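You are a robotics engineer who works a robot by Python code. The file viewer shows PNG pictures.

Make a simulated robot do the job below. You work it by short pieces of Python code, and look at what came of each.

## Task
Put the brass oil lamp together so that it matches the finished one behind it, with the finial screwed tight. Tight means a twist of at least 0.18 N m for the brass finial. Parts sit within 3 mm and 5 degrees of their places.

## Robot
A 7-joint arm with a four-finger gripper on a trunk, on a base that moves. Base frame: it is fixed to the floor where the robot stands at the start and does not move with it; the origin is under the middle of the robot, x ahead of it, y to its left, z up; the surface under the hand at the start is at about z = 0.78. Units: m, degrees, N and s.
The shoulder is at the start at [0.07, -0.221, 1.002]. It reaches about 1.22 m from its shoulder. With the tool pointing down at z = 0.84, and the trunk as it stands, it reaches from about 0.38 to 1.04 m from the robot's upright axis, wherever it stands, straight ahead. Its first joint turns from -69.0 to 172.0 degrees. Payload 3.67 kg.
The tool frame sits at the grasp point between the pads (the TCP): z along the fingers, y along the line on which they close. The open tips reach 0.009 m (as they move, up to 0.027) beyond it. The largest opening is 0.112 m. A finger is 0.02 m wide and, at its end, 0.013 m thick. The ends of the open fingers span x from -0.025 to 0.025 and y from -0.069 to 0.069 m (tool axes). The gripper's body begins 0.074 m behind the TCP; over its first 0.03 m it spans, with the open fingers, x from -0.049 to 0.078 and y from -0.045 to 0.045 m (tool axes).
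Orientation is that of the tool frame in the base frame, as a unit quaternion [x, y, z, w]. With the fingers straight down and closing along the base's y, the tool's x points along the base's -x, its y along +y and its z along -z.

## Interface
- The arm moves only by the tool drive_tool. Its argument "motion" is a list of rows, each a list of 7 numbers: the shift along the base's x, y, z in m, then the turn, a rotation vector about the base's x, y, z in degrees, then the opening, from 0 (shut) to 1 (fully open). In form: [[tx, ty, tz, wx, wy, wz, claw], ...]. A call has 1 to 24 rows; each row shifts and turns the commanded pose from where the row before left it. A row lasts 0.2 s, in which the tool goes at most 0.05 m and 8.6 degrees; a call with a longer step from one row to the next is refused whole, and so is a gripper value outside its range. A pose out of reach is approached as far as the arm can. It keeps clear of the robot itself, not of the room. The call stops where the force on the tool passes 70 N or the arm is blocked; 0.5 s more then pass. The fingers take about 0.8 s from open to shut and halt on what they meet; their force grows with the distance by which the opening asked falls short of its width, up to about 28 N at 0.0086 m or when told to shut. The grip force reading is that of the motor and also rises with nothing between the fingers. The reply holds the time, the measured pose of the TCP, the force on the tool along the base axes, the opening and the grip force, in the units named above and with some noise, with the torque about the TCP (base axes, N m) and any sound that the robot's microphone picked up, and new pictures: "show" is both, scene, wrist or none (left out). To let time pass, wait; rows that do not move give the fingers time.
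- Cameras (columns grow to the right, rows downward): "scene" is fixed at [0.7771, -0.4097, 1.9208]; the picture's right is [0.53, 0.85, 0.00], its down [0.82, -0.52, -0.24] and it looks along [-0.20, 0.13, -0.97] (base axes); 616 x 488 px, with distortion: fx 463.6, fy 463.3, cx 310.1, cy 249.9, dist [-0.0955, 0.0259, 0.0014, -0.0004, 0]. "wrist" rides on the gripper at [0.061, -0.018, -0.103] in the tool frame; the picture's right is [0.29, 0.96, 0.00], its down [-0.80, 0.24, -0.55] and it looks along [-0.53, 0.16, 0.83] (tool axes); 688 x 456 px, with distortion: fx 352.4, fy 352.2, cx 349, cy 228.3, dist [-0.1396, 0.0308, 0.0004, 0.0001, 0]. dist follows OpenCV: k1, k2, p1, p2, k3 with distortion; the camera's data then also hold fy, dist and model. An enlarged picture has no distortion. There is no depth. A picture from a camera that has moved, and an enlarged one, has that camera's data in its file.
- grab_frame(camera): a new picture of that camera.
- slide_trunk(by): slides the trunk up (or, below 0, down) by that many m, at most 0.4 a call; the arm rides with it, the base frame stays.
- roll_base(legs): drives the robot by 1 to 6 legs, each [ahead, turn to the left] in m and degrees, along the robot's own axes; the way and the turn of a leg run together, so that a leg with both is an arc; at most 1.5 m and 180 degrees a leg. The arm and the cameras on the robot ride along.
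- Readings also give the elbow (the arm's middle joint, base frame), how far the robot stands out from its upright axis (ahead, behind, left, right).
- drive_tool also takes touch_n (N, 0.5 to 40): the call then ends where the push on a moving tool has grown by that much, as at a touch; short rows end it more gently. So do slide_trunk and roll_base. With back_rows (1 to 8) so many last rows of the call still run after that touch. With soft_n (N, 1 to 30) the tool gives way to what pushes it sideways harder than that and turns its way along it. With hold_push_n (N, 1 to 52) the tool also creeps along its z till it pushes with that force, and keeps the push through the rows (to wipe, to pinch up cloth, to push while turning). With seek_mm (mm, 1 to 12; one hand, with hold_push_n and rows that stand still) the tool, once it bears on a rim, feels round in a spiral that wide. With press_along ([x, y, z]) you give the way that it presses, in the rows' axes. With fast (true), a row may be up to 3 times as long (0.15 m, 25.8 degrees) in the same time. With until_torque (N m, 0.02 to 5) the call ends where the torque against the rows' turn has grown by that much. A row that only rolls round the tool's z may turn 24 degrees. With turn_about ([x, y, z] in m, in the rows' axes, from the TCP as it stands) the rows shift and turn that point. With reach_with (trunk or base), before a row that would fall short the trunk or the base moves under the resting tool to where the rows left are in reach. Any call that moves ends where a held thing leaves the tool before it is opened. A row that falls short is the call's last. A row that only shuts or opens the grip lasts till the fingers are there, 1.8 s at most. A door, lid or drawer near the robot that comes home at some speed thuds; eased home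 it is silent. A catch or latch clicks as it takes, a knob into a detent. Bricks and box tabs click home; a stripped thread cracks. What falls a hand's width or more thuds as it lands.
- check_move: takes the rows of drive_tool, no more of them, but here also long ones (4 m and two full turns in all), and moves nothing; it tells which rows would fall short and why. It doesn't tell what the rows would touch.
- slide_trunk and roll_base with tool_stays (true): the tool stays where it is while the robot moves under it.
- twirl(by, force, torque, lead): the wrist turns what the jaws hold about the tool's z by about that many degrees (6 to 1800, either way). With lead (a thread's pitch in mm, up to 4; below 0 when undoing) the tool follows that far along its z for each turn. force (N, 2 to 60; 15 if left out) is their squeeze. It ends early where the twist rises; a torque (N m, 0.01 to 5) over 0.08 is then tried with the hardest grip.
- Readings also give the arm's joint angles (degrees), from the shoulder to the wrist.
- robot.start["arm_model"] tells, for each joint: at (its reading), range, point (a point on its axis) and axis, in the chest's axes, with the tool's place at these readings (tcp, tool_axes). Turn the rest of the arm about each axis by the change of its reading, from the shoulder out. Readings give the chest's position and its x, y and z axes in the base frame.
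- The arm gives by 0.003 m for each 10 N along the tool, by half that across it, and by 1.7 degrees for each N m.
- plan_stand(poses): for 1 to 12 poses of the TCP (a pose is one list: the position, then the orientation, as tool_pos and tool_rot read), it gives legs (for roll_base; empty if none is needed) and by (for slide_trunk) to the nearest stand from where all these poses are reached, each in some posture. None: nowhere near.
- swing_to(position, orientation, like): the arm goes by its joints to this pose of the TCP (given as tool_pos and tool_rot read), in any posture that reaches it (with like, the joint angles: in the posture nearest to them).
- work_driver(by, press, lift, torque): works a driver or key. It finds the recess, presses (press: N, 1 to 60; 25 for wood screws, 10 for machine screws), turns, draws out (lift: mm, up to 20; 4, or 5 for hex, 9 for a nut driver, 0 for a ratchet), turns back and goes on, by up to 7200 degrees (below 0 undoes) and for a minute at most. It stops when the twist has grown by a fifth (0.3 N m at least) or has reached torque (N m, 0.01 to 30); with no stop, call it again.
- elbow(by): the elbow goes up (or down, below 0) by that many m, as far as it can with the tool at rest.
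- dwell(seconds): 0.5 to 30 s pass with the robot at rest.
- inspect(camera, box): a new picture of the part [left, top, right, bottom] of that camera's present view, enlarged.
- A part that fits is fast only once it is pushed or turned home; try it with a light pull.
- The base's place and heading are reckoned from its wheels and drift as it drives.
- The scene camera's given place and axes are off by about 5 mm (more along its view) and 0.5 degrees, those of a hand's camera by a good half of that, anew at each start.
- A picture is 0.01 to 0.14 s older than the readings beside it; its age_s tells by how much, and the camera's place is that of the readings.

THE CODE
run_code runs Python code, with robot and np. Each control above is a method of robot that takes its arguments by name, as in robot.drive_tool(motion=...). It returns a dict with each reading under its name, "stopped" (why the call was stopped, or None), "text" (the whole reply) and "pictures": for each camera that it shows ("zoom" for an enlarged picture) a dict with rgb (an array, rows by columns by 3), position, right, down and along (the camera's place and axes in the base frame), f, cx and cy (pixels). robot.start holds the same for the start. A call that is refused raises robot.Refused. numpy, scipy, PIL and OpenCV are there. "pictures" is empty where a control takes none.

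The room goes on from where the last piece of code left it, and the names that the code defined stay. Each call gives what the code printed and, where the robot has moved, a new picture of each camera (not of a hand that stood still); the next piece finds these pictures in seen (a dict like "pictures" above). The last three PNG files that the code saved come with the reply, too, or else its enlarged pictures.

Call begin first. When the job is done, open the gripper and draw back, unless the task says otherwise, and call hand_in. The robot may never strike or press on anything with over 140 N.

Request:
begin()

```text
The code runs in /workdir/runs/start0.
time_s: 0.0
tool_pos: [0.6275, -0.0942, 1.1325]
tool_rot: [0.0, 1.0, 0.0, 0.0]
ft_force: [0.1, -0.3, -1.4]
wrist_torque: [0.03, -0.04, -0.03]
gripper_width: 0.112
grip_force: 0.1
joint angles: [169.6, 4.0, 18.1, 104.2, -7.6, -67.2, 20.1]
elbow: [0.1966, -0.2469, 1.5079]
trunk travel left (down, up): [-0.45, 0.39]
robot x, y, heading: [-0.0018, -0.0011, -0.0]
stands out: [0.689, 0.28, 0.3, 0.318]
chest position: [0.0002, -0.0001, 1.002]
chest axes: [[1.0, 0.0, -0.0001], [0.0, 1.0, 0.0002], [0.0001, -0.0002, 1.0]]
at 0 s; pictures: scene, wrist
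```

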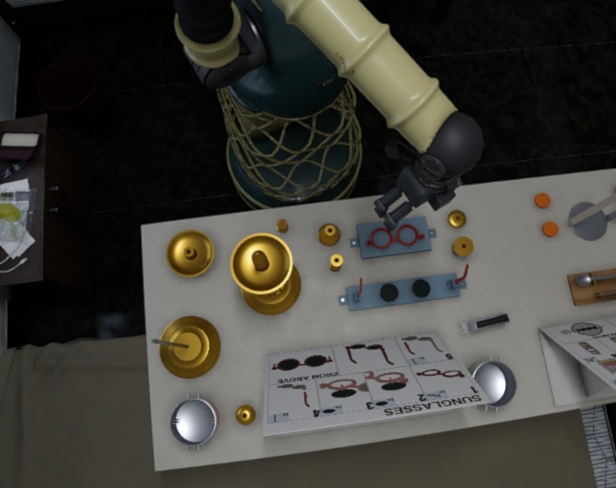

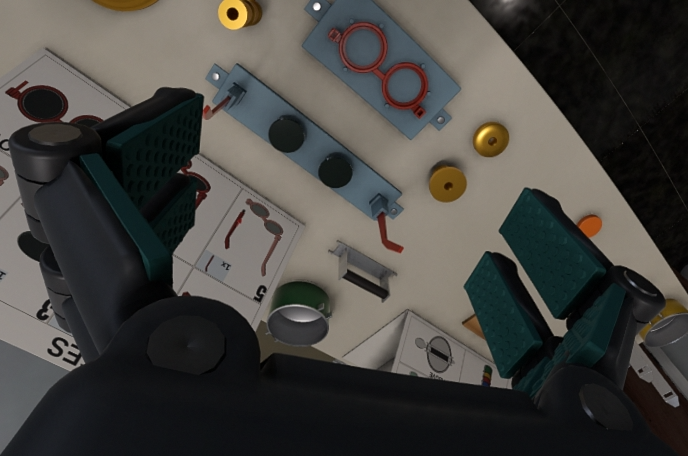

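```python
print(robot.start.keys())
print(robot.start['arm_model'])
for k,p in robot.start['pictures'].items():
    print(k,{a:b for a,b in p.items() if a!='rgb'})
a=robot.inspect(camera='scene',box=[140,200,320,380])
b=robot.inspect(camera='scene',box=[260,190,360,290])
c=robot.inspect(camera='scene',box=[140,300,290,460])
print(a['text'])
print({a:b for a,b in a['pictures']['zoom'].items() if a!='rgb'})
```

```text
dict_keys(['stopped', 'text', 'time_s', 'tool_pos', 'tool_rot', 'ft_force', 'wrist_torque', 'gripper_width', 'grip_force', 'joint angles', 'elbow', 'trunk travel left (down, up)', 'robot x, y, heading', 'stands out', 'chest position', 'chest axes', 'pictures', 'arm_model'])
{'at': [169.6, 4.01, 18.06, 104.21, -7.56, -67.25, 20.08], 'range': [[-66.0, 170.0], [-23.0, 147.0], [-147.0, 147.0], [2.0, 144.0], [-164.0, 164.0], [-115.0, 115.0], [-172.0, 172.0]], 'point': [[0.0699, -0.1359, 0.0001], [0.0699, -0.2212, 0.0001], [0.098, -0.2321, 0.1532], [0.1978, -0.2461, 0.5049], [0.3457, -0.1972, 0.4789], [0.6283, -0.0938, 0.3527], [0.6284, -0.0938, 0.2977]], 'axis': [[0.0, -1.0, 0.0002], [0.9836, 0.0, -0.1805], [0.18, -0.0696, 0.9812], [-0.2929, 0.9484, 0.1211], [0.8661, 0.3168, -0.3867], [0.3436, -0.9391, 0.0002], [0.0002, -0.0001, -1.0]], 'slides': [False, False, False, False, False, False, False], 'tcp': [0.6284, -0.0938, 0.1312], 'tool_axes': [[-1.0, -0.0004, -0.0002], [-0.0004, 1.0, -0.0001], [0.0002, -0.0001, -1.0]]}
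scene {'position': array([ 0.7771, -0.4097,  1.9208]), 'right': array([0.5308, 0.8475, 0.    ]), 'down': array([ 0.8226, -0.5152, -0.2407]), 'along': array([-0.204 ,  0.1278, -0.9706]), 'f': 463.6, 'cx': 310.1, 'cy': 249.9, 'fy': 463.3, 'dist': array([-0.0955,  0.0259,  0.0014, -0.0004,  0.    ]), 'model': 'radial', 'age_s': 0.043}
wrist {'position': array([ 0.5659, -0.1129,  1.2363]), 'right': array([-0.289 ,  0.9574, -0.0012]), 'down': array([0.7974, 0.2414, 0.5531]), 'along': array([ 0.5297,  0.1589, -0.8332]), 'f': 352.4, 'cx': 349.0, 'cy': 228.3, 'fy': 352.2, 'dist': array([-1.396e-01,  3.080e-02,  4.000e-04,  1.000e-04,  0.000e+00]), 'model': 'radial', 'age_s': 0.023}
2.66 times; it has an f, cx and cy of its own
{'position': array([ 0.7771, -0.4097,  1.9208]), 'right': array([0.5308, 0.8475, 0.    ]), 'down': array([ 0.8226, -0.5152, -0.2407]), 'along': array([-0.204 ,  0.1278, -0.9706]), 'f': 1233.8, 'cx': 525.3, 'cy': 135.0, 'age_s': 0.043}
at 0 s; pictures: 002_zoom.png, 003_zoom.png, 004_zoom.png
```

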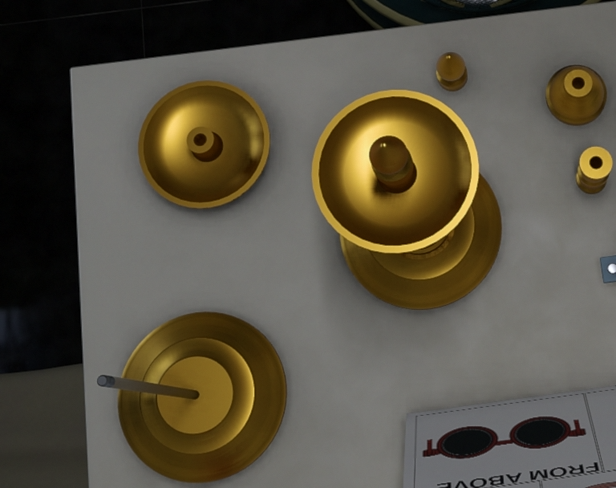

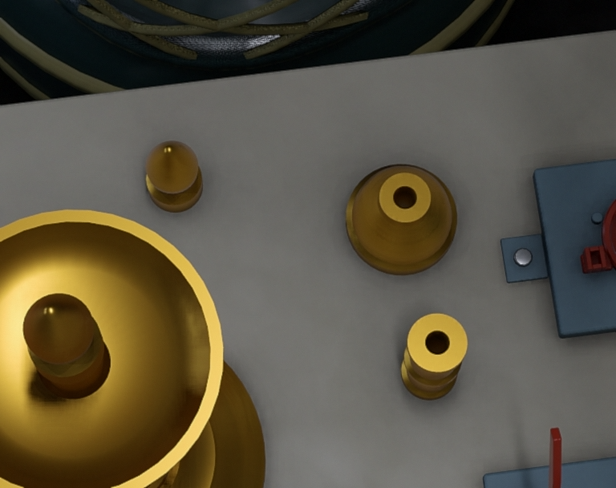

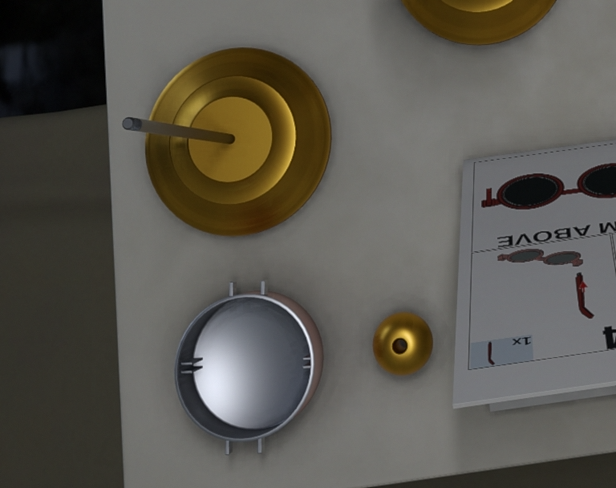

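```python
import cv2, time
from scipy.spatial.transform import Rotation as R
from PIL import Image
def ray(p,u,v):
    f=p['f']; fy=p.get('fy',f)
    if 'dist' in p and p['dist'] is not None:
        K=np.array([[f,0,p['cx']],[0,fy,p['cy']],[0,0,1.]])
        x,y=cv2.undistortPointsIter(np.array([[[u,v]]],float),K,np.array(p['dist'],float),None,None,(3,50,1e-9))[0,0]
    else:
        x=(u-p['cx'])/f; y=(v-p['cy'])/fy
    d=x*np.array(p['right'])+y*np.array(p['down'])+np.array(p['along'])
    return np.array(p['position'],float), d/np.linalg.norm(d)
def onz(p,u,v,z):
    o,d=ray(p,u,v); return o+d*(z-o[2])/d[2]
def proj(p,X):
    X=np.atleast_2d(X)-np.array(p['position'])
    x=X@np.array(p['right']); y=X@np.array(p['down']); z=X@np.array(p['along'])
    x=x/z;y=y/z
    if 'dist' in p and p['dist'] is not None:
        k1,k2,p1,p2,k3=p['dist']; r2=x*x+y*y; g=1+k1*r2+k2*r2**2+k3*r2**3
        x,y=x*g+2*p1*x*y+p2*(r2+2*x*x), y*g+p1*(r2+2*y*y)+2*p2*x*y
    return np.stack([p['f']*x+p['cx'],p.get('fy',p['f'])*y+p['cy']],1)
def tri(rays):
    A=np.zeros((3,3));b=np.zeros(3)
    for o,d in rays:
        M=np.eye(3)-np.outer(d,d);A+=M;b+=M@o
    X=np.linalg.solve(A,b)
    return X,[round(float(np.linalg.norm(np.cross(X-o,d))),4) for o,d in rays]
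S0=robot.start['pictures']['scene']; W0=robot.start['pictures']['wrist']
np.set_printoptions(precision=4,suppress=True)
for n,(u,v) in dict(dish=(190,254),base=(190,347),model=(270,287),finial=(282,227),bell=(329,235),spool=(336,265),disc=(457,219),spool2=(462,247),ball=(245,414),corner=(141,225),corner2=(156,470),pot=(194,420),card1=(264,434),card2=(270,353),card3=(437,331),card4=(483,403)).items():
    print(n,onz(S0,u,v,0.78))
print(tri([ray(S0,457,218),ray(W0,492,139)]))
print(tri([ray(S0,463,246),ray(W0,448,185)]))
print(tri([ray(S0,336.5,260),ray(W0,232,14)]))
print(tri([ray(S0,355,243),ray(W0,316,7)]))
print(tri([ray(S0,343,300),ray(W0,216,76)]))
a=robot.inspect(camera='scene',box=[420,190,500,270])
b=robot.inspect(camera='wrist',box=[400,100,540,220])
Image.fromarray(S0['rgb']).resize((1232,976),Image.LANCZOS).save('s0.png')
```

```text
dish [ 0.3841 -0.5242  0.78  ]
base [ 0.5885 -0.6362  0.78  ]
model [ 0.565  -0.3946  0.78  ]
finial [ 0.4476 -0.2885  0.78  ]
bell [ 0.5297 -0.1977  0.78  ]
spool [ 0.6051 -0.2251  0.78  ]
disc [0.67   0.1091 0.78  ]
spool2 [0.7376 0.0751 0.78  ]
ball [ 0.7938 -0.6011  0.78  ]
corner [ 0.2469 -0.5969  0.78  ]
corner2 [ 0.7943 -0.8437  0.78  ]
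pot [ 0.7425 -0.7113  0.78  ]
card1 [ 0.8561 -0.5863  0.78  ]
card2 [ 0.7033 -0.4776  0.78  ]
card3 [ 0.8762 -0.1044  0.78  ]
card4 [ 1.0768 -0.109   0.78  ]
(array([0.6645, 0.1273, 0.754 ]), [0.0043, 0.0043])
(array([0.737 , 0.0796, 0.7911]), [0.005, 0.005])
(array([ 0.6036, -0.2267,  0.8363]), [0.0003, 0.0003])
(array([ 0.5781, -0.1501,  0.763 ]), [0.002, 0.002])
(array([ 0.688 , -0.2562,  0.7662]), [0.0004, 0.0004])
at 0 s; pictures: s0.png
```

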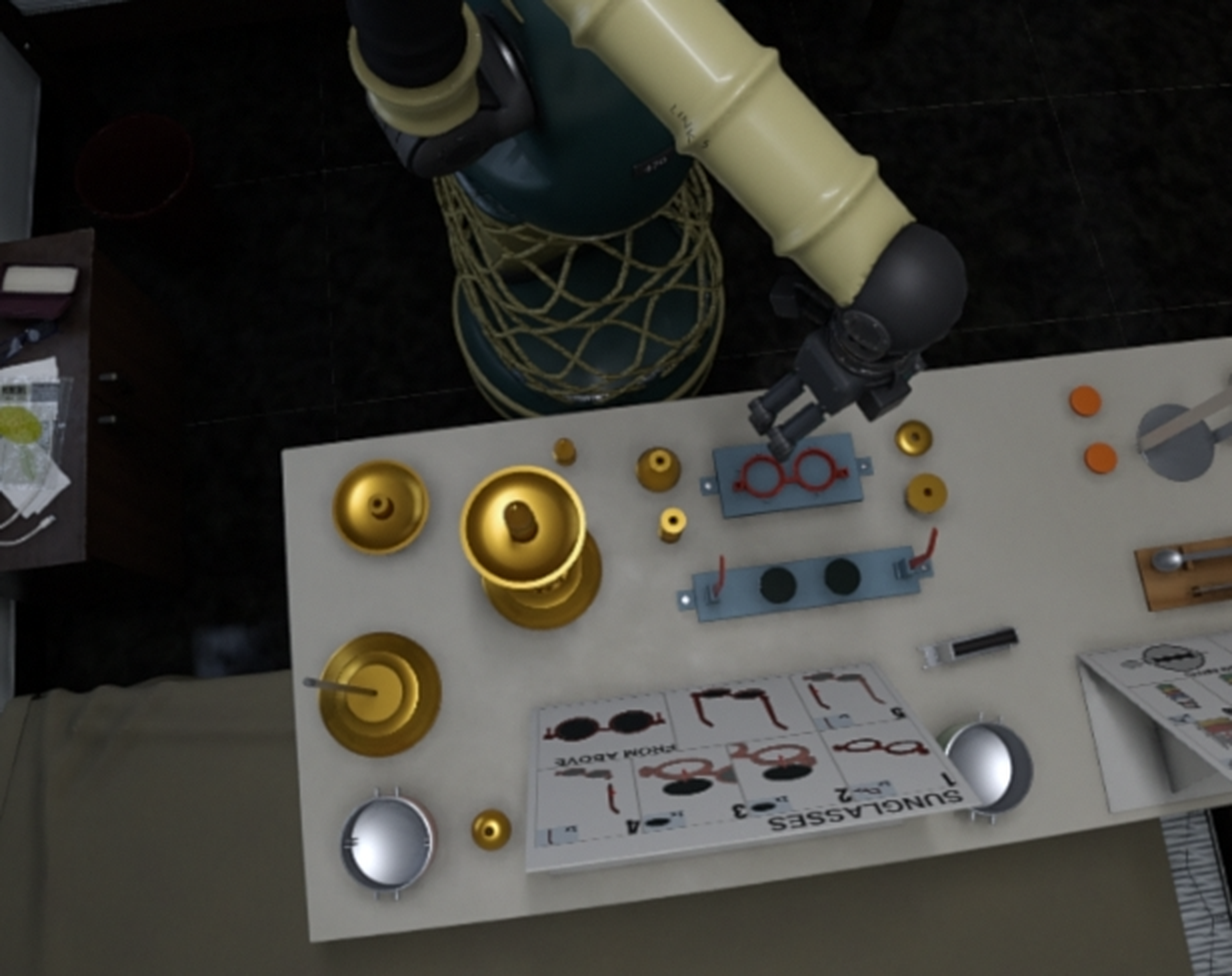

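```python
last=robot.start
def pose():
    return np.array(last['tool_pos'],float), R.from_quat(last['tool_rot'])
RD=R.from_quat([0,1,0,0])
def yawR(a): return R.from_euler('z',a,degrees=True)*RD
def rep(r):
    print('t',r['time_s'],'pos',r['tool_pos'],'rot',r['tool_rot'],'F',r['ft_force'],'T',r['wrist_torque'],'w',r['gripper_width'],'g',r['grip_force'],'q',r['joint angles'],'stop',r['stopped'])
claw=1.0
def rows_to(p,Rr,step=0.04,ang=7.0,c=None,frm=None):
    p0,R0=frm if frm is not None else pose()
    if Rr is None: Rr=R0
    d=np.array(p,float)-p0; w=(Rr*R0.inv()).as_rotvec(degrees=True)
    n=max(1,int(np.ceil(max(np.linalg.norm(d)/step,np.linalg.norm(w)/ang))))
    return [list(d/n)+list(w/n)+[claw if c is None else c] for i in range(n)]
def drive(rows,quiet=False,**k):
    global last
    for i in range(0,len(rows),24):
        last=robot.drive_tool(motion=[[float(x) for x in r] for r in rows[i:i+24]],**k)
        if last['stopped']: break
    if not quiet: rep(last)
    return last
def go(p,Rr=None,step=0.04,ang=7.0,quiet=False,**k):
    return drive(rows_to(p,Rr,step,ang),quiet=quiet,**k)
def chk(p,Rr,frm=None):
    r=robot.check_move(motion=[[float(x) for x in r] for r in rows_to(p,Rr,0.1,15,frm=frm)])
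    print(r['text'])
    return r
AM=robot.start['arm_model']
def fk(q,chest=None):
    chest=np.array(last['chest position']) if chest is None else chest
    T=np.eye(4); pts=[]
    for i in range(7):
        pt=np.array(AM['point'][i]); ax=np.array(AM['axis'][i]); ax=ax/np.linalg.norm(ax)
        pts.append((T@np.r_[pt,1])[:3]+chest)
        Ri=R.from_rotvec(ax*np.radians(q[i]-AM['at'][i])).as_matrix()
        Ti=np.eye(4);Ti[:3,:3]=Ri;Ti[:3,3]=pt-Ri@pt
        T=T@Ti
    tcp=(T@np.r_[AM['tcp'],1])[:3]+chest
    return np.array(pts),tcp,T[:3,:3]@np.array(AM['tool_axes']).T
CAMP=np.array([0.061,-0.018,-0.103])
CR=RD.inv().apply(W0['right']);CD=RD.inv().apply(W0['down']);CA=RD.inv().apply(W0['along'])
def lookR(az,el):
    # camera looks along azimuth az, el degrees below horizon; the picture upside down
    a=np.array([np.cos(np.radians(az))*np.cos(np.radians(el)),np.sin(np.radians(az))*np.cos(np.radians(el)),-np.sin(np.radians(el))])
    r=np.array([-np.sin(np.radians(az)),np.cos(np.radians(az)),0]); d=np.cross(a,r)
    return R.from_matrix(np.stack([r,d,a],1)@np.linalg.inv(np.stack([CR,CD,CA],1)))
def campose(c,az,el):
    Rr=lookR(az,el); return np.array(c)-Rr.apply(CAMP),Rr
for z in (1.0,1.03,1.06,1.09): print(z,onz(S0,260,255,z),onz(S0,154,341,z))
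p,Rr=campose([0.62,0.02,1.0],-98,10); print(p,Rr.as_matrix())
chk(p,Rr)
print(fk(last['joint angles']))
```

```text
1.0 [ 0.5383 -0.3809  1.    ] [ 0.577  -0.6483  1.    ]
1.03 [ 0.5461 -0.3818  1.03  ] [ 0.5835 -0.6406  1.03  ]
1.06 [ 0.5539 -0.3828  1.06  ] [ 0.59   -0.6328  1.06  ]
1.09 [ 0.5617 -0.3837  1.09  ] [ 0.5965 -0.625   1.09  ]
[ 0.6032 -0.0973  0.9751] [[ 0.3781  0.9204 -0.0997]
 [ 0.6135 -0.3297 -0.7176]
 [-0.6933  0.2101 -0.6893]]
every row is in reach
(array([[ 0.0701, -0.136 ,  1.0021],
       [ 0.0701, -0.2213,  1.0021],
       [ 0.0982, -0.2322,  1.1552],
       [ 0.198 , -0.2461,  1.5069],
       [ 0.3459, -0.1971,  1.4809],
       [ 0.6284, -0.0935,  1.3548],
       [ 0.6286, -0.0935,  1.2998]]), array([ 0.6288, -0.0936,  1.1333]), array([[-1.    , -0.001 ,  0.0015],
       [-0.001 ,  1.    , -0.0004],
       [-0.0015, -0.0004, -1.    ]]))
at 0 s; pictures: scene, wrist
```

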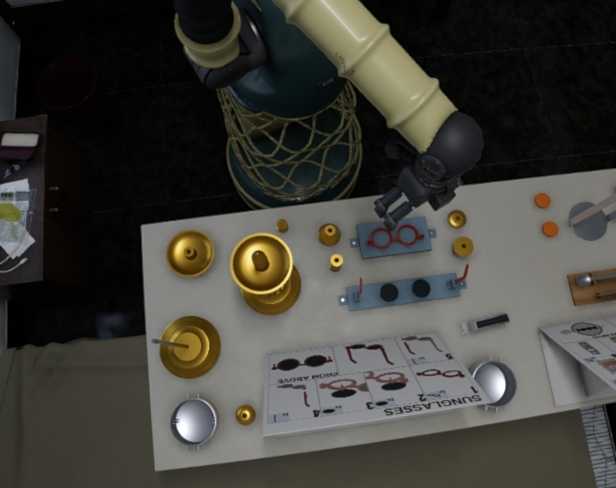

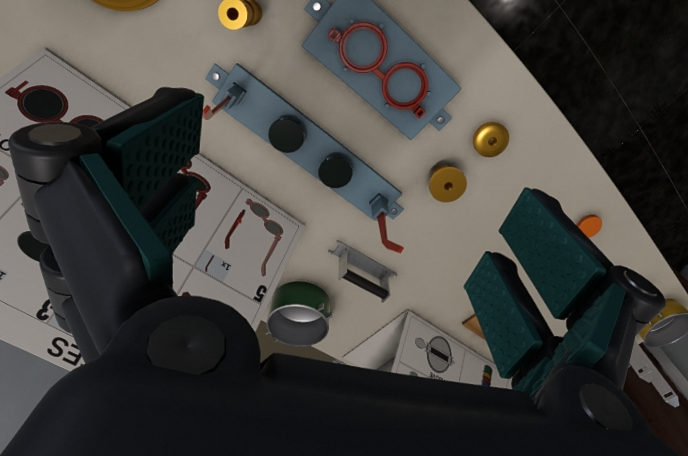

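```python
p,Rr=campose([0.60,0.0,1.0],-95,5)
go([p[0],p[1],1.13],Rr)
go(p,Rr)
def shot(cam='wrist',box=None):
    if box is None: return robot.grab_frame(camera=cam)['pictures'][cam]
    return robot.inspect(camera=cam,box=[int(b) for b in box])['pictures']['zoom']
def save(p,name,rot=False,s=1):
    im=Image.fromarray(p['rgb'])
    if rot: im=im.rotate(180)
    if s!=1: im=im.resize((int(im.width*s),int(im.height*s)),Image.LANCZOS)
    im.save(name)
V1=shot(); save(V1,'v1.png',True,2)
```

```text
t 4.2 pos [0.5912, -0.1202, 1.1305] rot [0.746, 0.505, -0.272, 0.337] F [-0.1, 0.5, -1.0] T [0.06, 0.0, 0.0] w 0.112 g 0.1 q [166.6, -8.1, 25.4, 106.5, -40.8, -90.2, 150.1] stop None
t 5.6 pos [0.5906, -0.1188, 0.9853] rot [0.745, 0.506, -0.276, 0.336] F [-0.4, 1.2, 0.5] T [0.0, 0.04, 0.03] w 0.112 g 0.1 q [157.7, -12.5, 24.1, 112.8, -41.3, -78.5, 160.4] stop None
at 6 s; pictures: scene, wrist, v1.png
```

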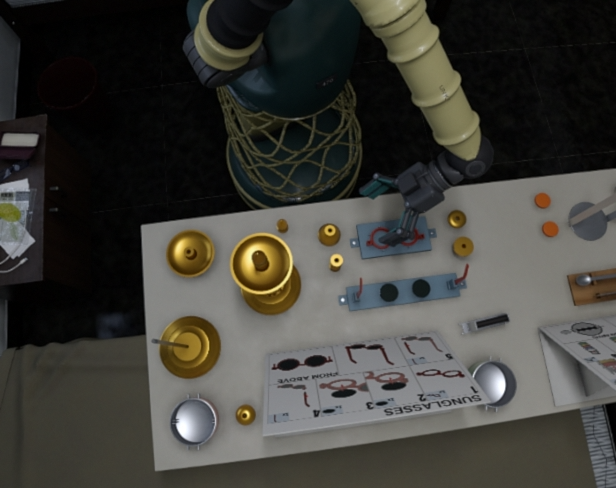

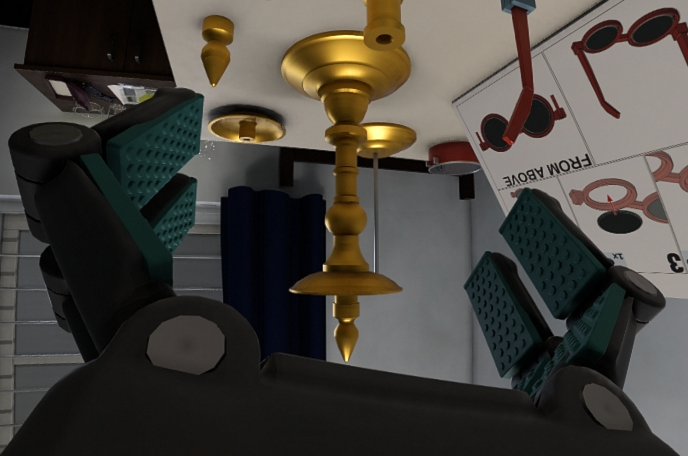

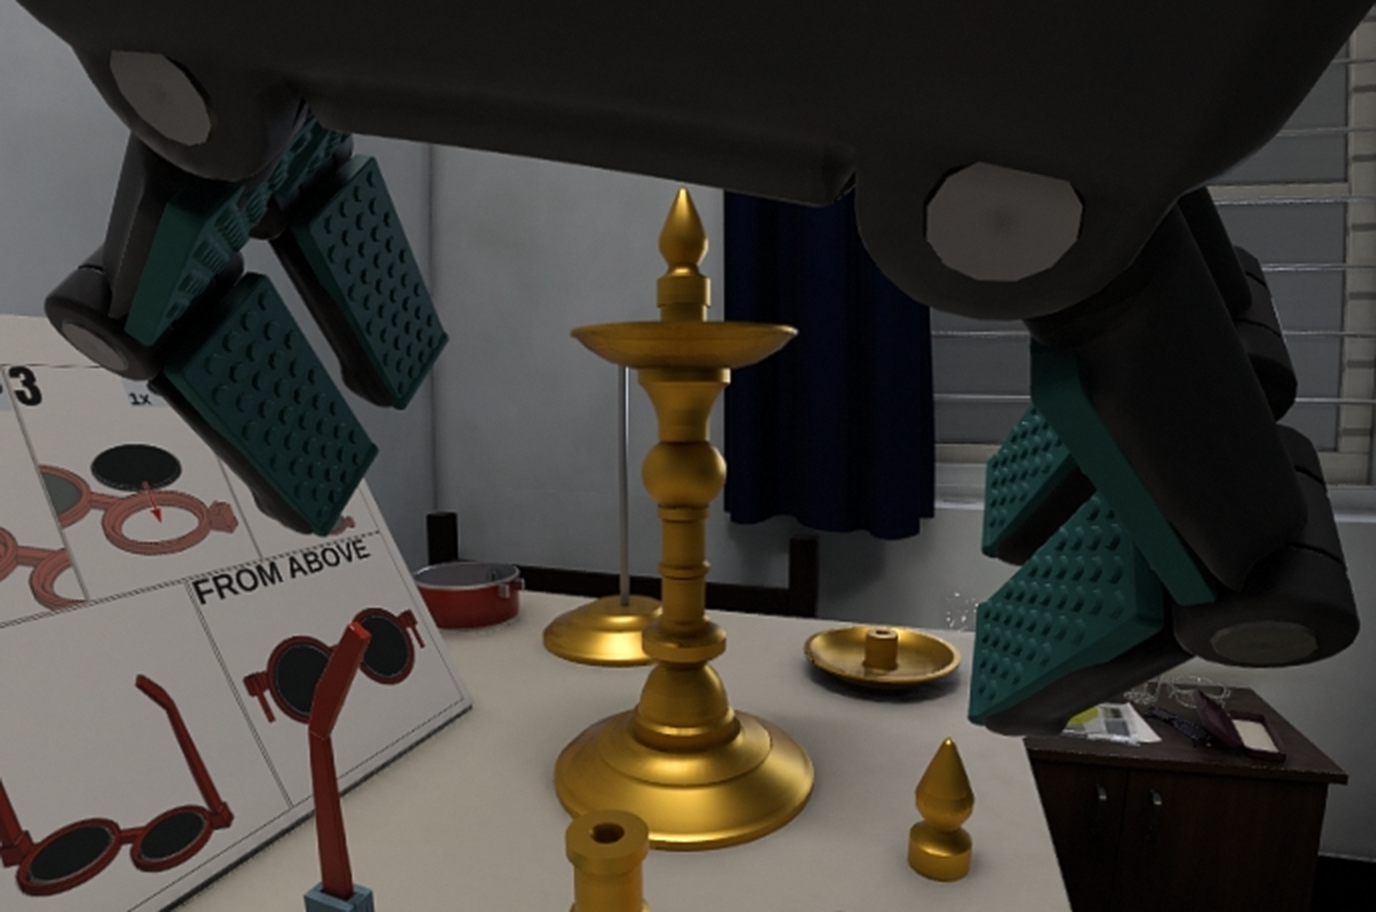

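```python
Z1=shot(box=[270,20,430,190]); save(Z1,'z1.png',True,2)
Z2=shot(box=[280,130,420,260]); save(Z2,'z2.png',True,2)
Z3=shot(box=[275,220,415,370]); save(Z3,'z3.png',True,2)
print(Z1['rgb'].shape, V1['position'],V1['along'])
```

```text
(452, 688, 3) [0.6005 0.0014 0.9992] [-0.0879 -0.9926 -0.0837]
at 6 s; pictures: z1.png, z2.png, z3.png
```

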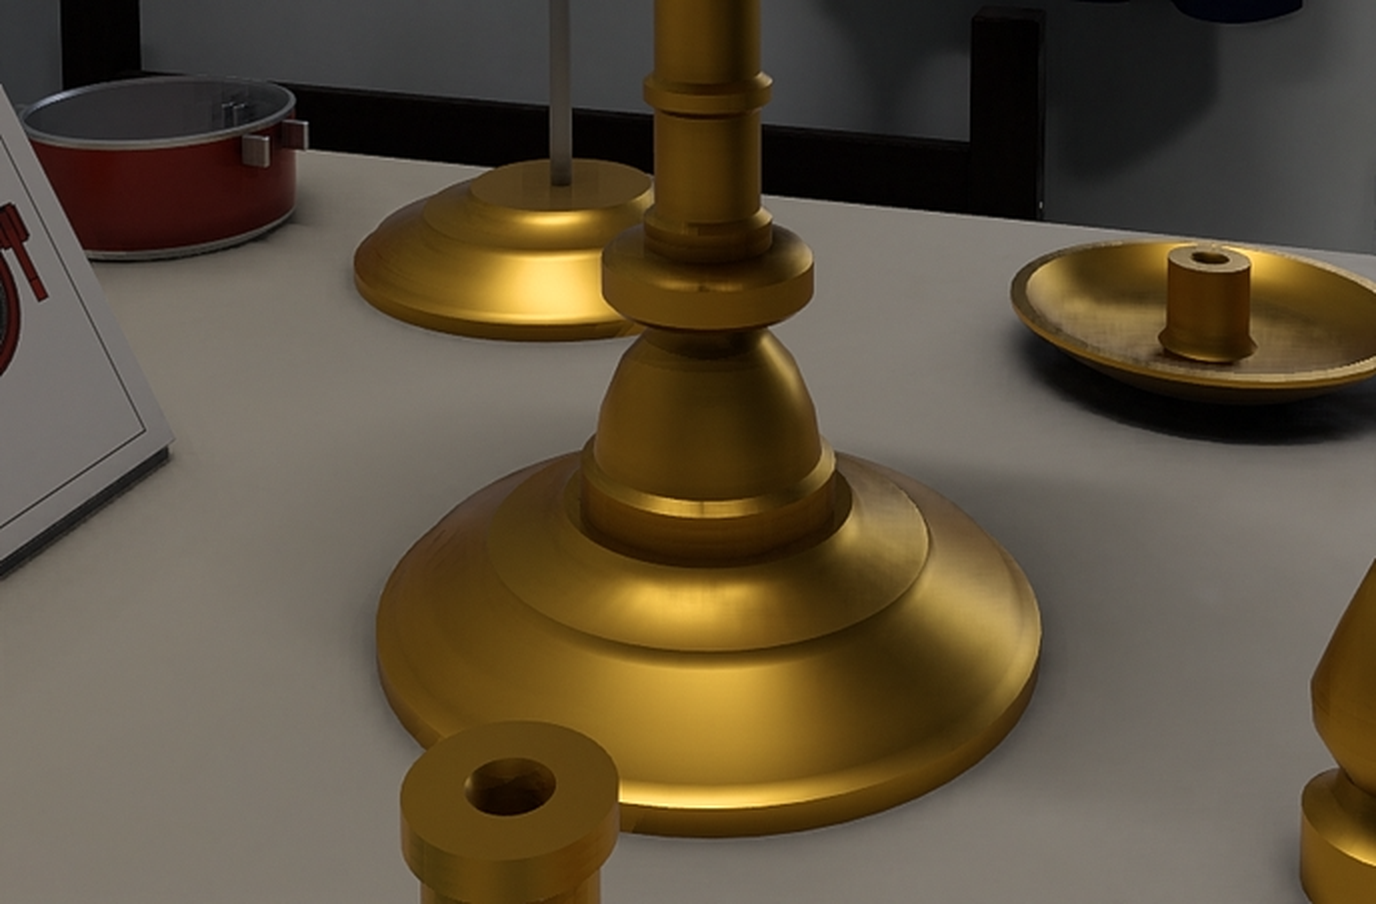

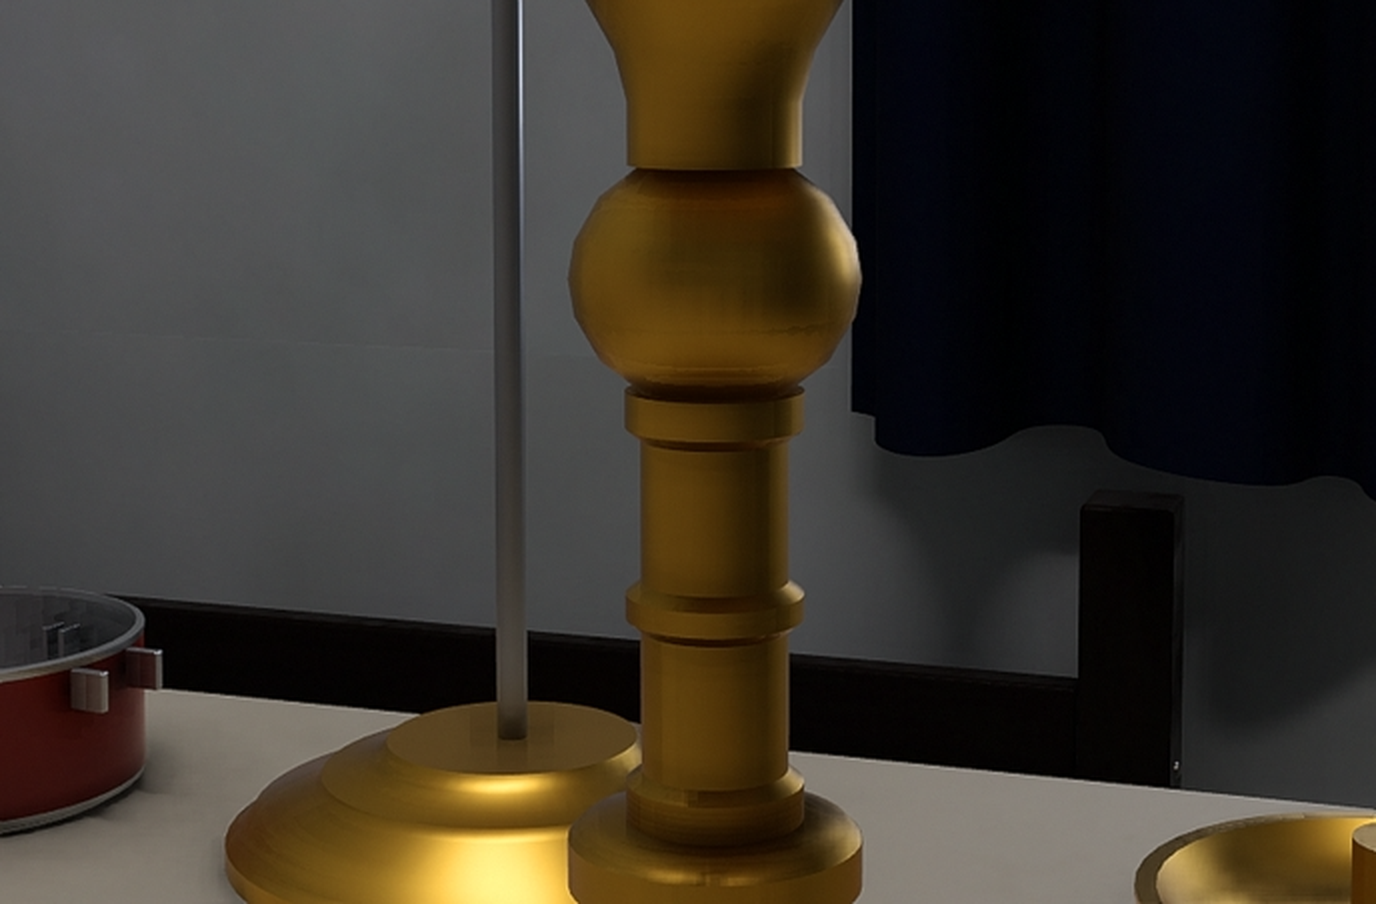

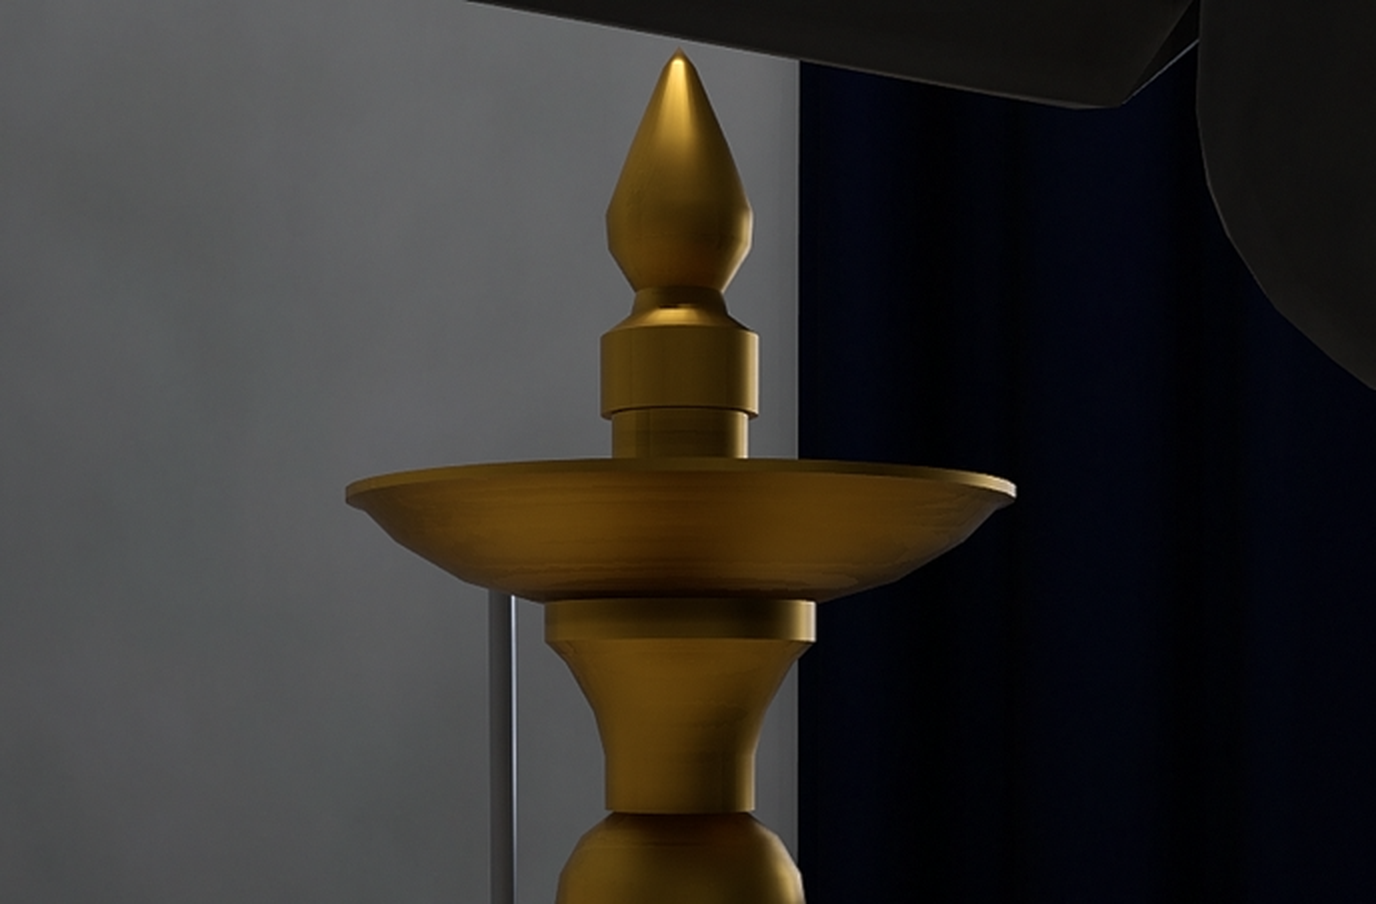

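```python
def zz(Z,u,v,s=2): # coords in rotated, scaled picture -> raw
    h,w=Z['rgb'].shape[:2]
    return w-1-((u+0.5)/s-0.5), h-1-((v+0.5)/s-0.5)
bS=shot('scene',[230,225,310,320]); save(bS,'bs.png')
print(bS['rgb'].shape)
tip=tri([ray(Z3,*zz(Z3,680,48)),ray(S0,259.5,253.5)]); print(tip)
AX=tip[0][:2]
def side(Z,u,v,ax):
    o,d=ray(Z,*zz(Z,u,v)); t=((ax-o[:2])@d[:2])/(d[:2]@d[:2]); X=o+t*d
    n=np.array([-d[1],d[0]]);n/=np.linalg.norm(n)
    return round(float((X[:2]-ax)@n),4),round(float(X[2]),4)
for n,Z,pts in [('finial bulb',Z3,[(606,222),(753,222)]),('fin neck',Z3,[(636,292),(724,292)]),('fin cyl top',Z3,[(601,335),(759,335)]),('fin bot',Z3,[(601,416),(759,416)]),('hub',Z3,[(612,440),(748,440)]),('dish rim',Z3,[(346,488),(1016,488)]),('cup top',Z3,[(546,603),(816,603)]),('cup lip',Z3,[(546,641),(816,641)]),('cup bot',Z3,[(606,810),(755,810)]),('ball',Z2,[(568,277),(862,277)]),('col top',Z2,[(625,391),(804,391)]),('col mid',Z2,[(625,607),(804,607)]),('col shaft',Z2,[(640,520),(789,520)]),('col bot',Z2,[(626,822),(804,822)]),('disc top',Z1,[(602,262),(814,262)]),('disc bot',Z1,[(602,293),(814,293)]),('bell rim',Z1,[(581,465),(836,465)]),('bell bot',Z1,[(581,510),(836,510)]),('base top',Z1,[(563,505),(853,505)]),('base',Z1,[(376,640),(1041,640)])]:
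    s=[side(Z,u,v,AX) for u,v in pts]
    print(n,s,'dia',round(abs(s[0][0]-s[1][0]),4))
p,Rr=campose([0.60,0.0,1.05],-95,40)
go([0.6,-0.1,1.05])
go(p,Rr)
```

```text
(488, 616, 3)
(array([ 0.5642, -0.3837,  1.1136]), [0.0007, 0.0007])
finial bulb [(0.0128, 1.0827), (-0.0141, 1.0828)] dia 0.0269
fin neck [(0.0073, 1.0702), (-0.0089, 1.0703)] dia 0.0162
fin cyl top [(0.0137, 1.0624), (-0.0154, 1.0624)] dia 0.0291
fin bot [(0.0137, 1.0477), (-0.0155, 1.0478)] dia 0.0292
hub [(0.0116, 1.0434), (-0.0135, 1.0434)] dia 0.0251
dish rim [(0.0602, 1.0337), (-0.0623, 1.0339)] dia 0.1225
cup top [(0.0238, 1.0134), (-0.0263, 1.0135)] dia 0.0501
cup lip [(0.0239, 1.0064), (-0.0263, 1.0065)] dia 0.0502
cup bot [(0.0127, 0.9749), (-0.0152, 0.975)] dia 0.0279
ball [(0.0224, 0.957), (-0.0249, 0.9572)] dia 0.0473
col top [(0.0132, 0.9385), (-0.0157, 0.9386)] dia 0.0289
col mid [(0.0132, 0.903), (-0.0159, 0.9031)] dia 0.0291
col shaft [(0.0108, 0.9173), (-0.0134, 0.9174)] dia 0.0242
col bot [(0.013, 0.8671), (-0.0162, 0.8673)] dia 0.0292
disc top [(0.0222, 0.8633), (-0.0259, 0.8638)] dia 0.0481
disc bot [(0.0223, 0.8561), (-0.0259, 0.8565)] dia 0.0482
bell rim [(0.0271, 0.8159), (-0.0313, 0.8165)] dia 0.0584
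bell bot [(0.0271, 0.8052), (-0.0314, 0.8059)] dia 0.0585
base top [(0.0312, 0.8067), (-0.0353, 0.8074)] dia 0.0665
base [(0.0735, 0.7808), (-0.0777, 0.7827)] dia 0.1512
t 6.5 pos [0.5987, -0.099, 1.0501] rot [0.745, 0.507, -0.275, 0.335] F [-0.3, 0.0, 0.8] T [-0.02, -0.02, -0.02] w 0.112 g 0.1 q [161.1, -11.5, 25.7, 108.2, -39.7, -84.9, 155.6] stop None
t 7.9 pos [0.5902, -0.0898, 0.9684] rot [0.82, 0.553, -0.091, 0.114] F [1.0, -0.7, -0.1] T [-0.01, -0.02, 0.01] w 0.112 g 0.1 q [158.6, 5.7, 28.6, 116.7, -33.8, -61.0, 159.0] stop None
at 8 s; pictures: scene, wrist, bs.png
```

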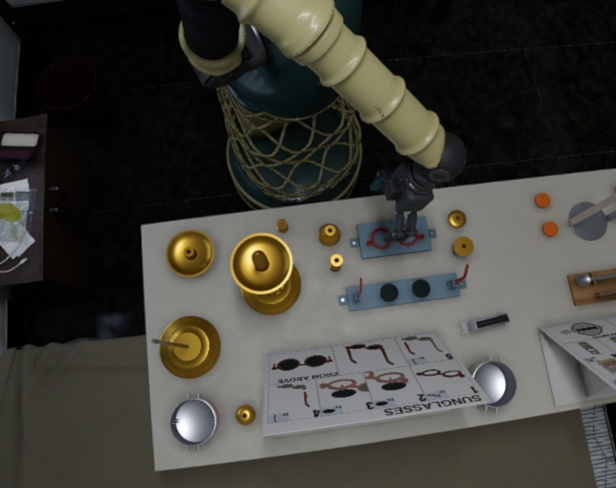

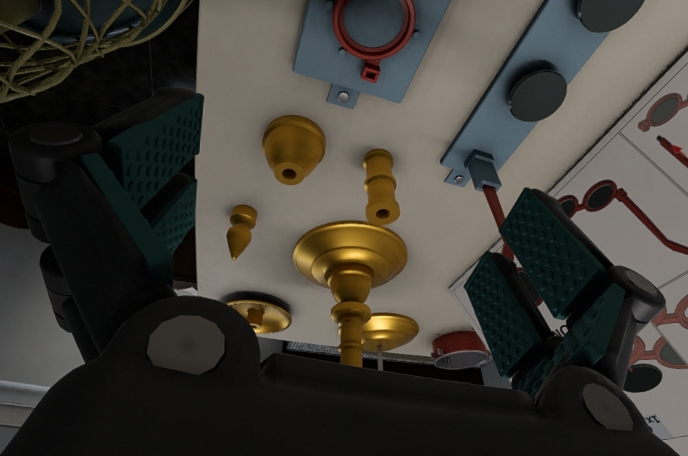

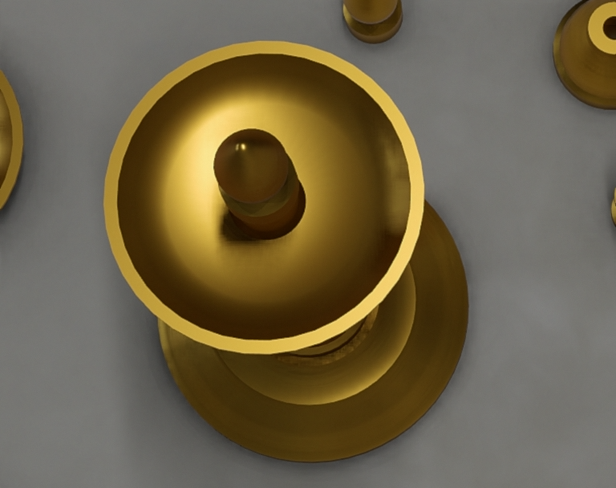

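```python
V2=shot()
Z4=shot(box=[250,105,410,235]); save(Z4,'z4.png',True,2)
Z5=shot(box=[200,190,320,345]); save(Z5,'z5.png',True,2)
ZS1=shot('scene',[260,190,360,290]); save(ZS1,'zs1.png',False,2)
```

```text
at 8 s; pictures: z4.png, z5.png, zs1.png
```

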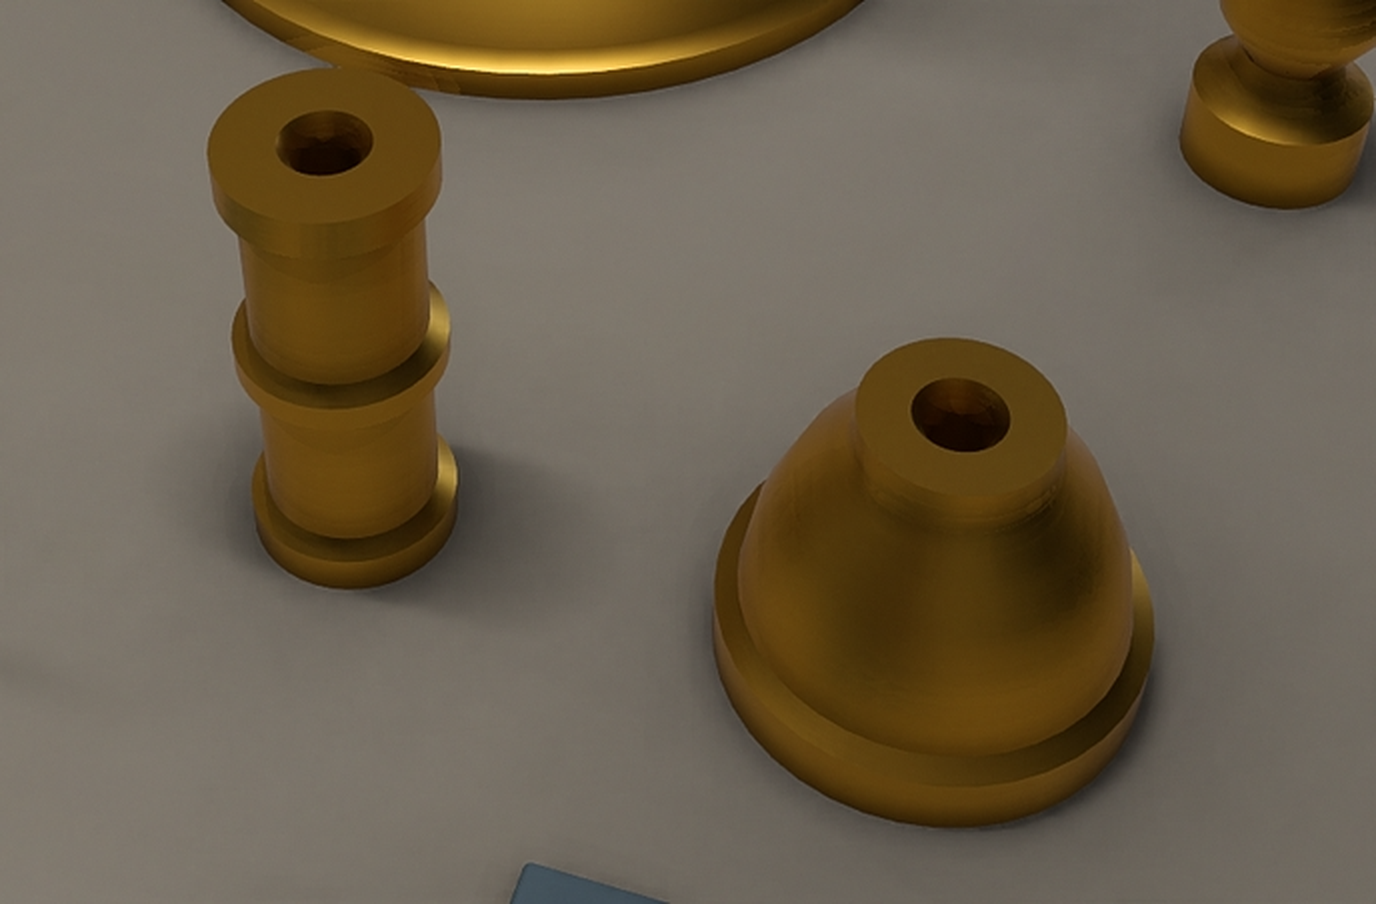

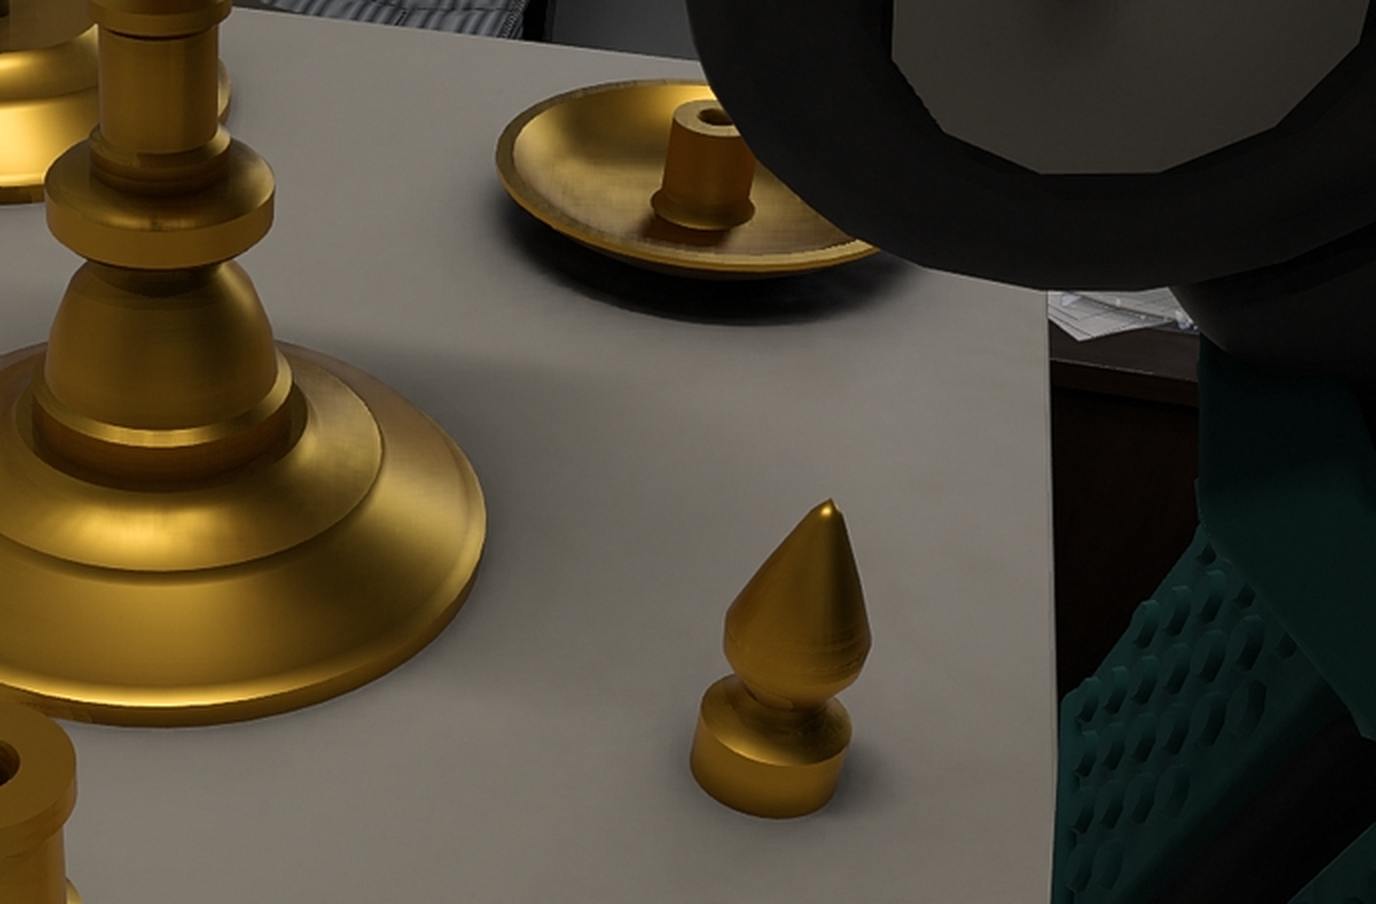

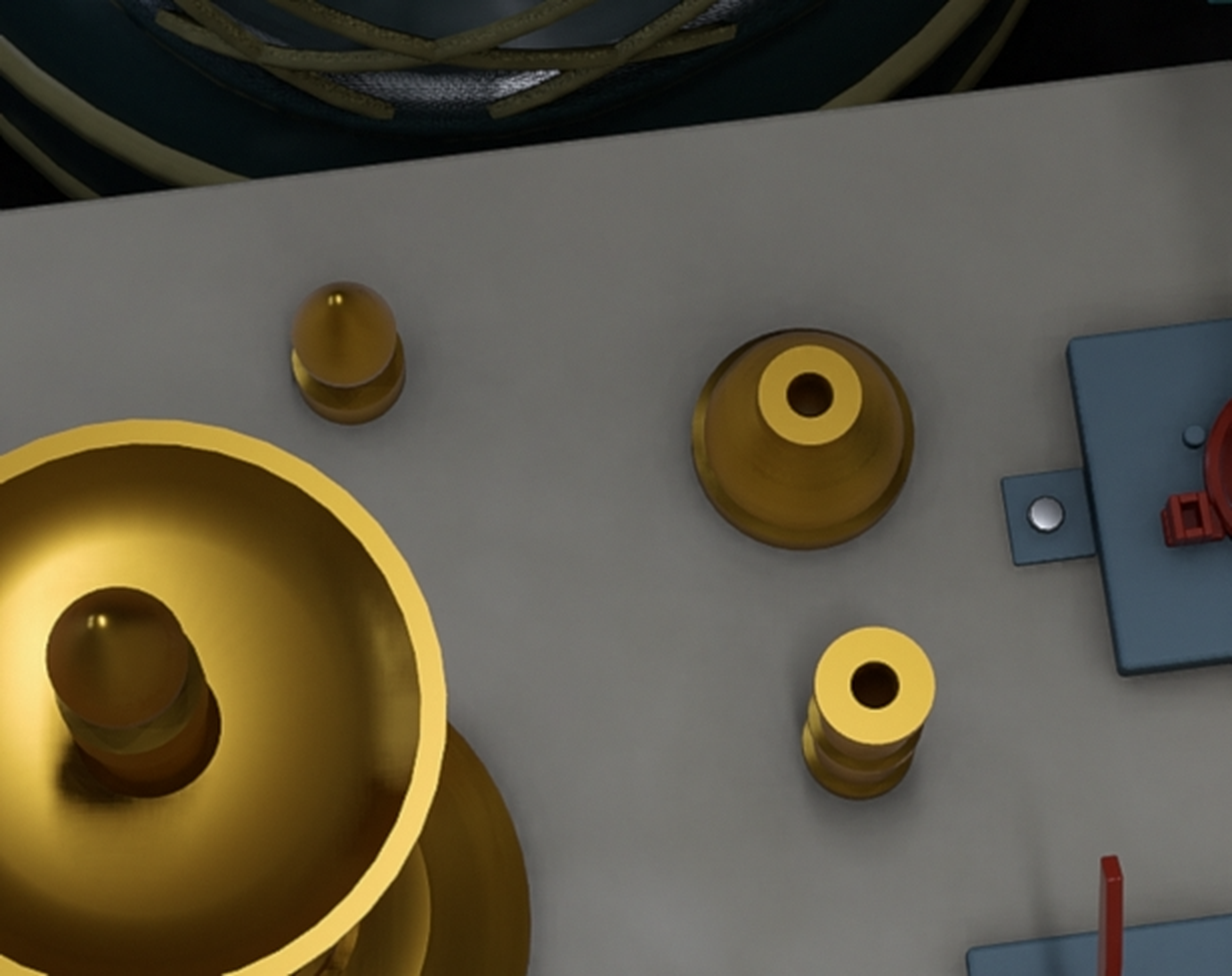

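```python
def zs(u,v,s=2): return (u+0.5)/s-0.5,(v+0.5)/s-0.5
OBS={}
def add(name,Z,u,v): OBS.setdefault(name,[]).append((Z,u,v))
add('col',Z4,*zz(Z4,324,143)); add('col',ZS1,*zs(874,684)); add('col',Z1,*zz(Z1,510,786))
add('bell',Z4,*zz(Z4,960,414)); add('bell',ZS1,*zs(809,394))
add('fin',Z5,*zz(Z5,830,499))
add('mtip',Z3,*zz(Z3,680,48))
for n in ('col','bell'): print(n,tri([ray(*o) for o in OBS[n]]))
go([0.60,-0.05,1.08])
p,Rr=campose([0.55,-0.10,1.03],50,40)
print(p)
go([p[0],p[1],1.08],Rr)
go(p,Rr)
V3=shot()
```

```text
col (array([ 0.6057, -0.2281,  0.8452]), [0.001, 0.0002, 0.0008])
bell (array([ 0.5288, -0.1969,  0.8208]), [0.0006, 0.0006])
t 9.0 pos [0.5991, -0.0529, 1.0823] rot [0.82, 0.553, -0.089, 0.113] F [0.0, 0.1, -1.1] T [-0.01, 0.0, -0.01] w 0.112 g 0.1 q [162.8, 5.9, 33.2, 107.4, -28.7, -73.8, 155.3] stop None
[ 0.6081 -0.0311  0.9492]
t 13.5 pos [0.6087, -0.0306, 1.0797] rot [-0.282, 0.948, 0.081, 0.12] F [-0.2, 0.0, 0.1] T [-0.01, 0.01, 0.02] w 0.112 g 0.0 q [142.4, 36.5, 63.2, 115.7, -54.8, -65.8, 34.3] stop None
t 14.8 pos [0.6083, -0.0283, 0.9499] rot [-0.281, 0.949, 0.08, 0.119] F [-0.1, -0.8, -0.4] T [0.04, -0.03, -0.01] w 0.112 g 0.1 q [136.7, 35.4, 56.7, 122.9, -65.8, -54.6, 41.0] stop None
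at 15 s; pictures: scene, wrist
```

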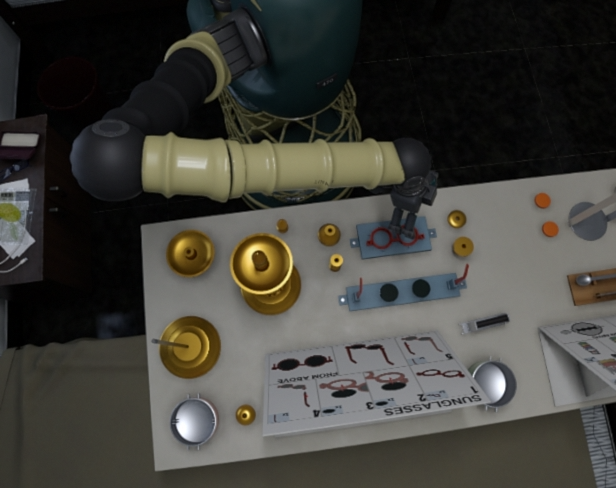

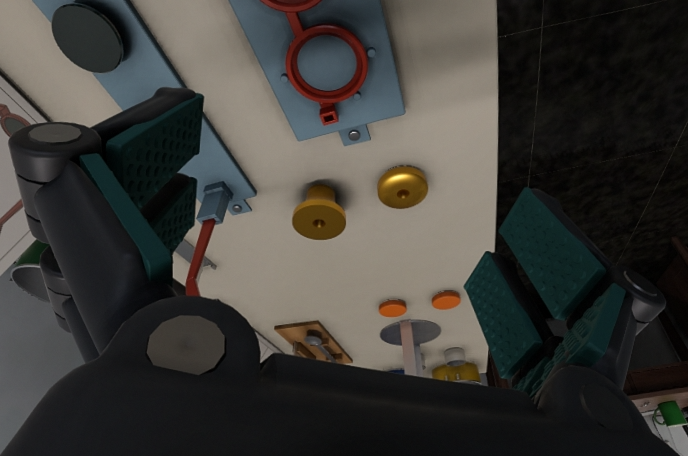

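```python
Z6=shot(box=[280,150,440,255]); save(Z6,'z6.png',True,2)
ZS2=shot('scene',[420,190,500,270]); save(ZS2,'zs2.png',False,2)
print(last['elbow'],last['chest position'],last['trunk travel left (down, up)'])
```

```text
[0.389, -0.4996, 1.3095] [-0.0001, -0.0002, 1.0023] [-0.45, 0.39]
at 15 s; pictures: z6.png, zs2.png
```

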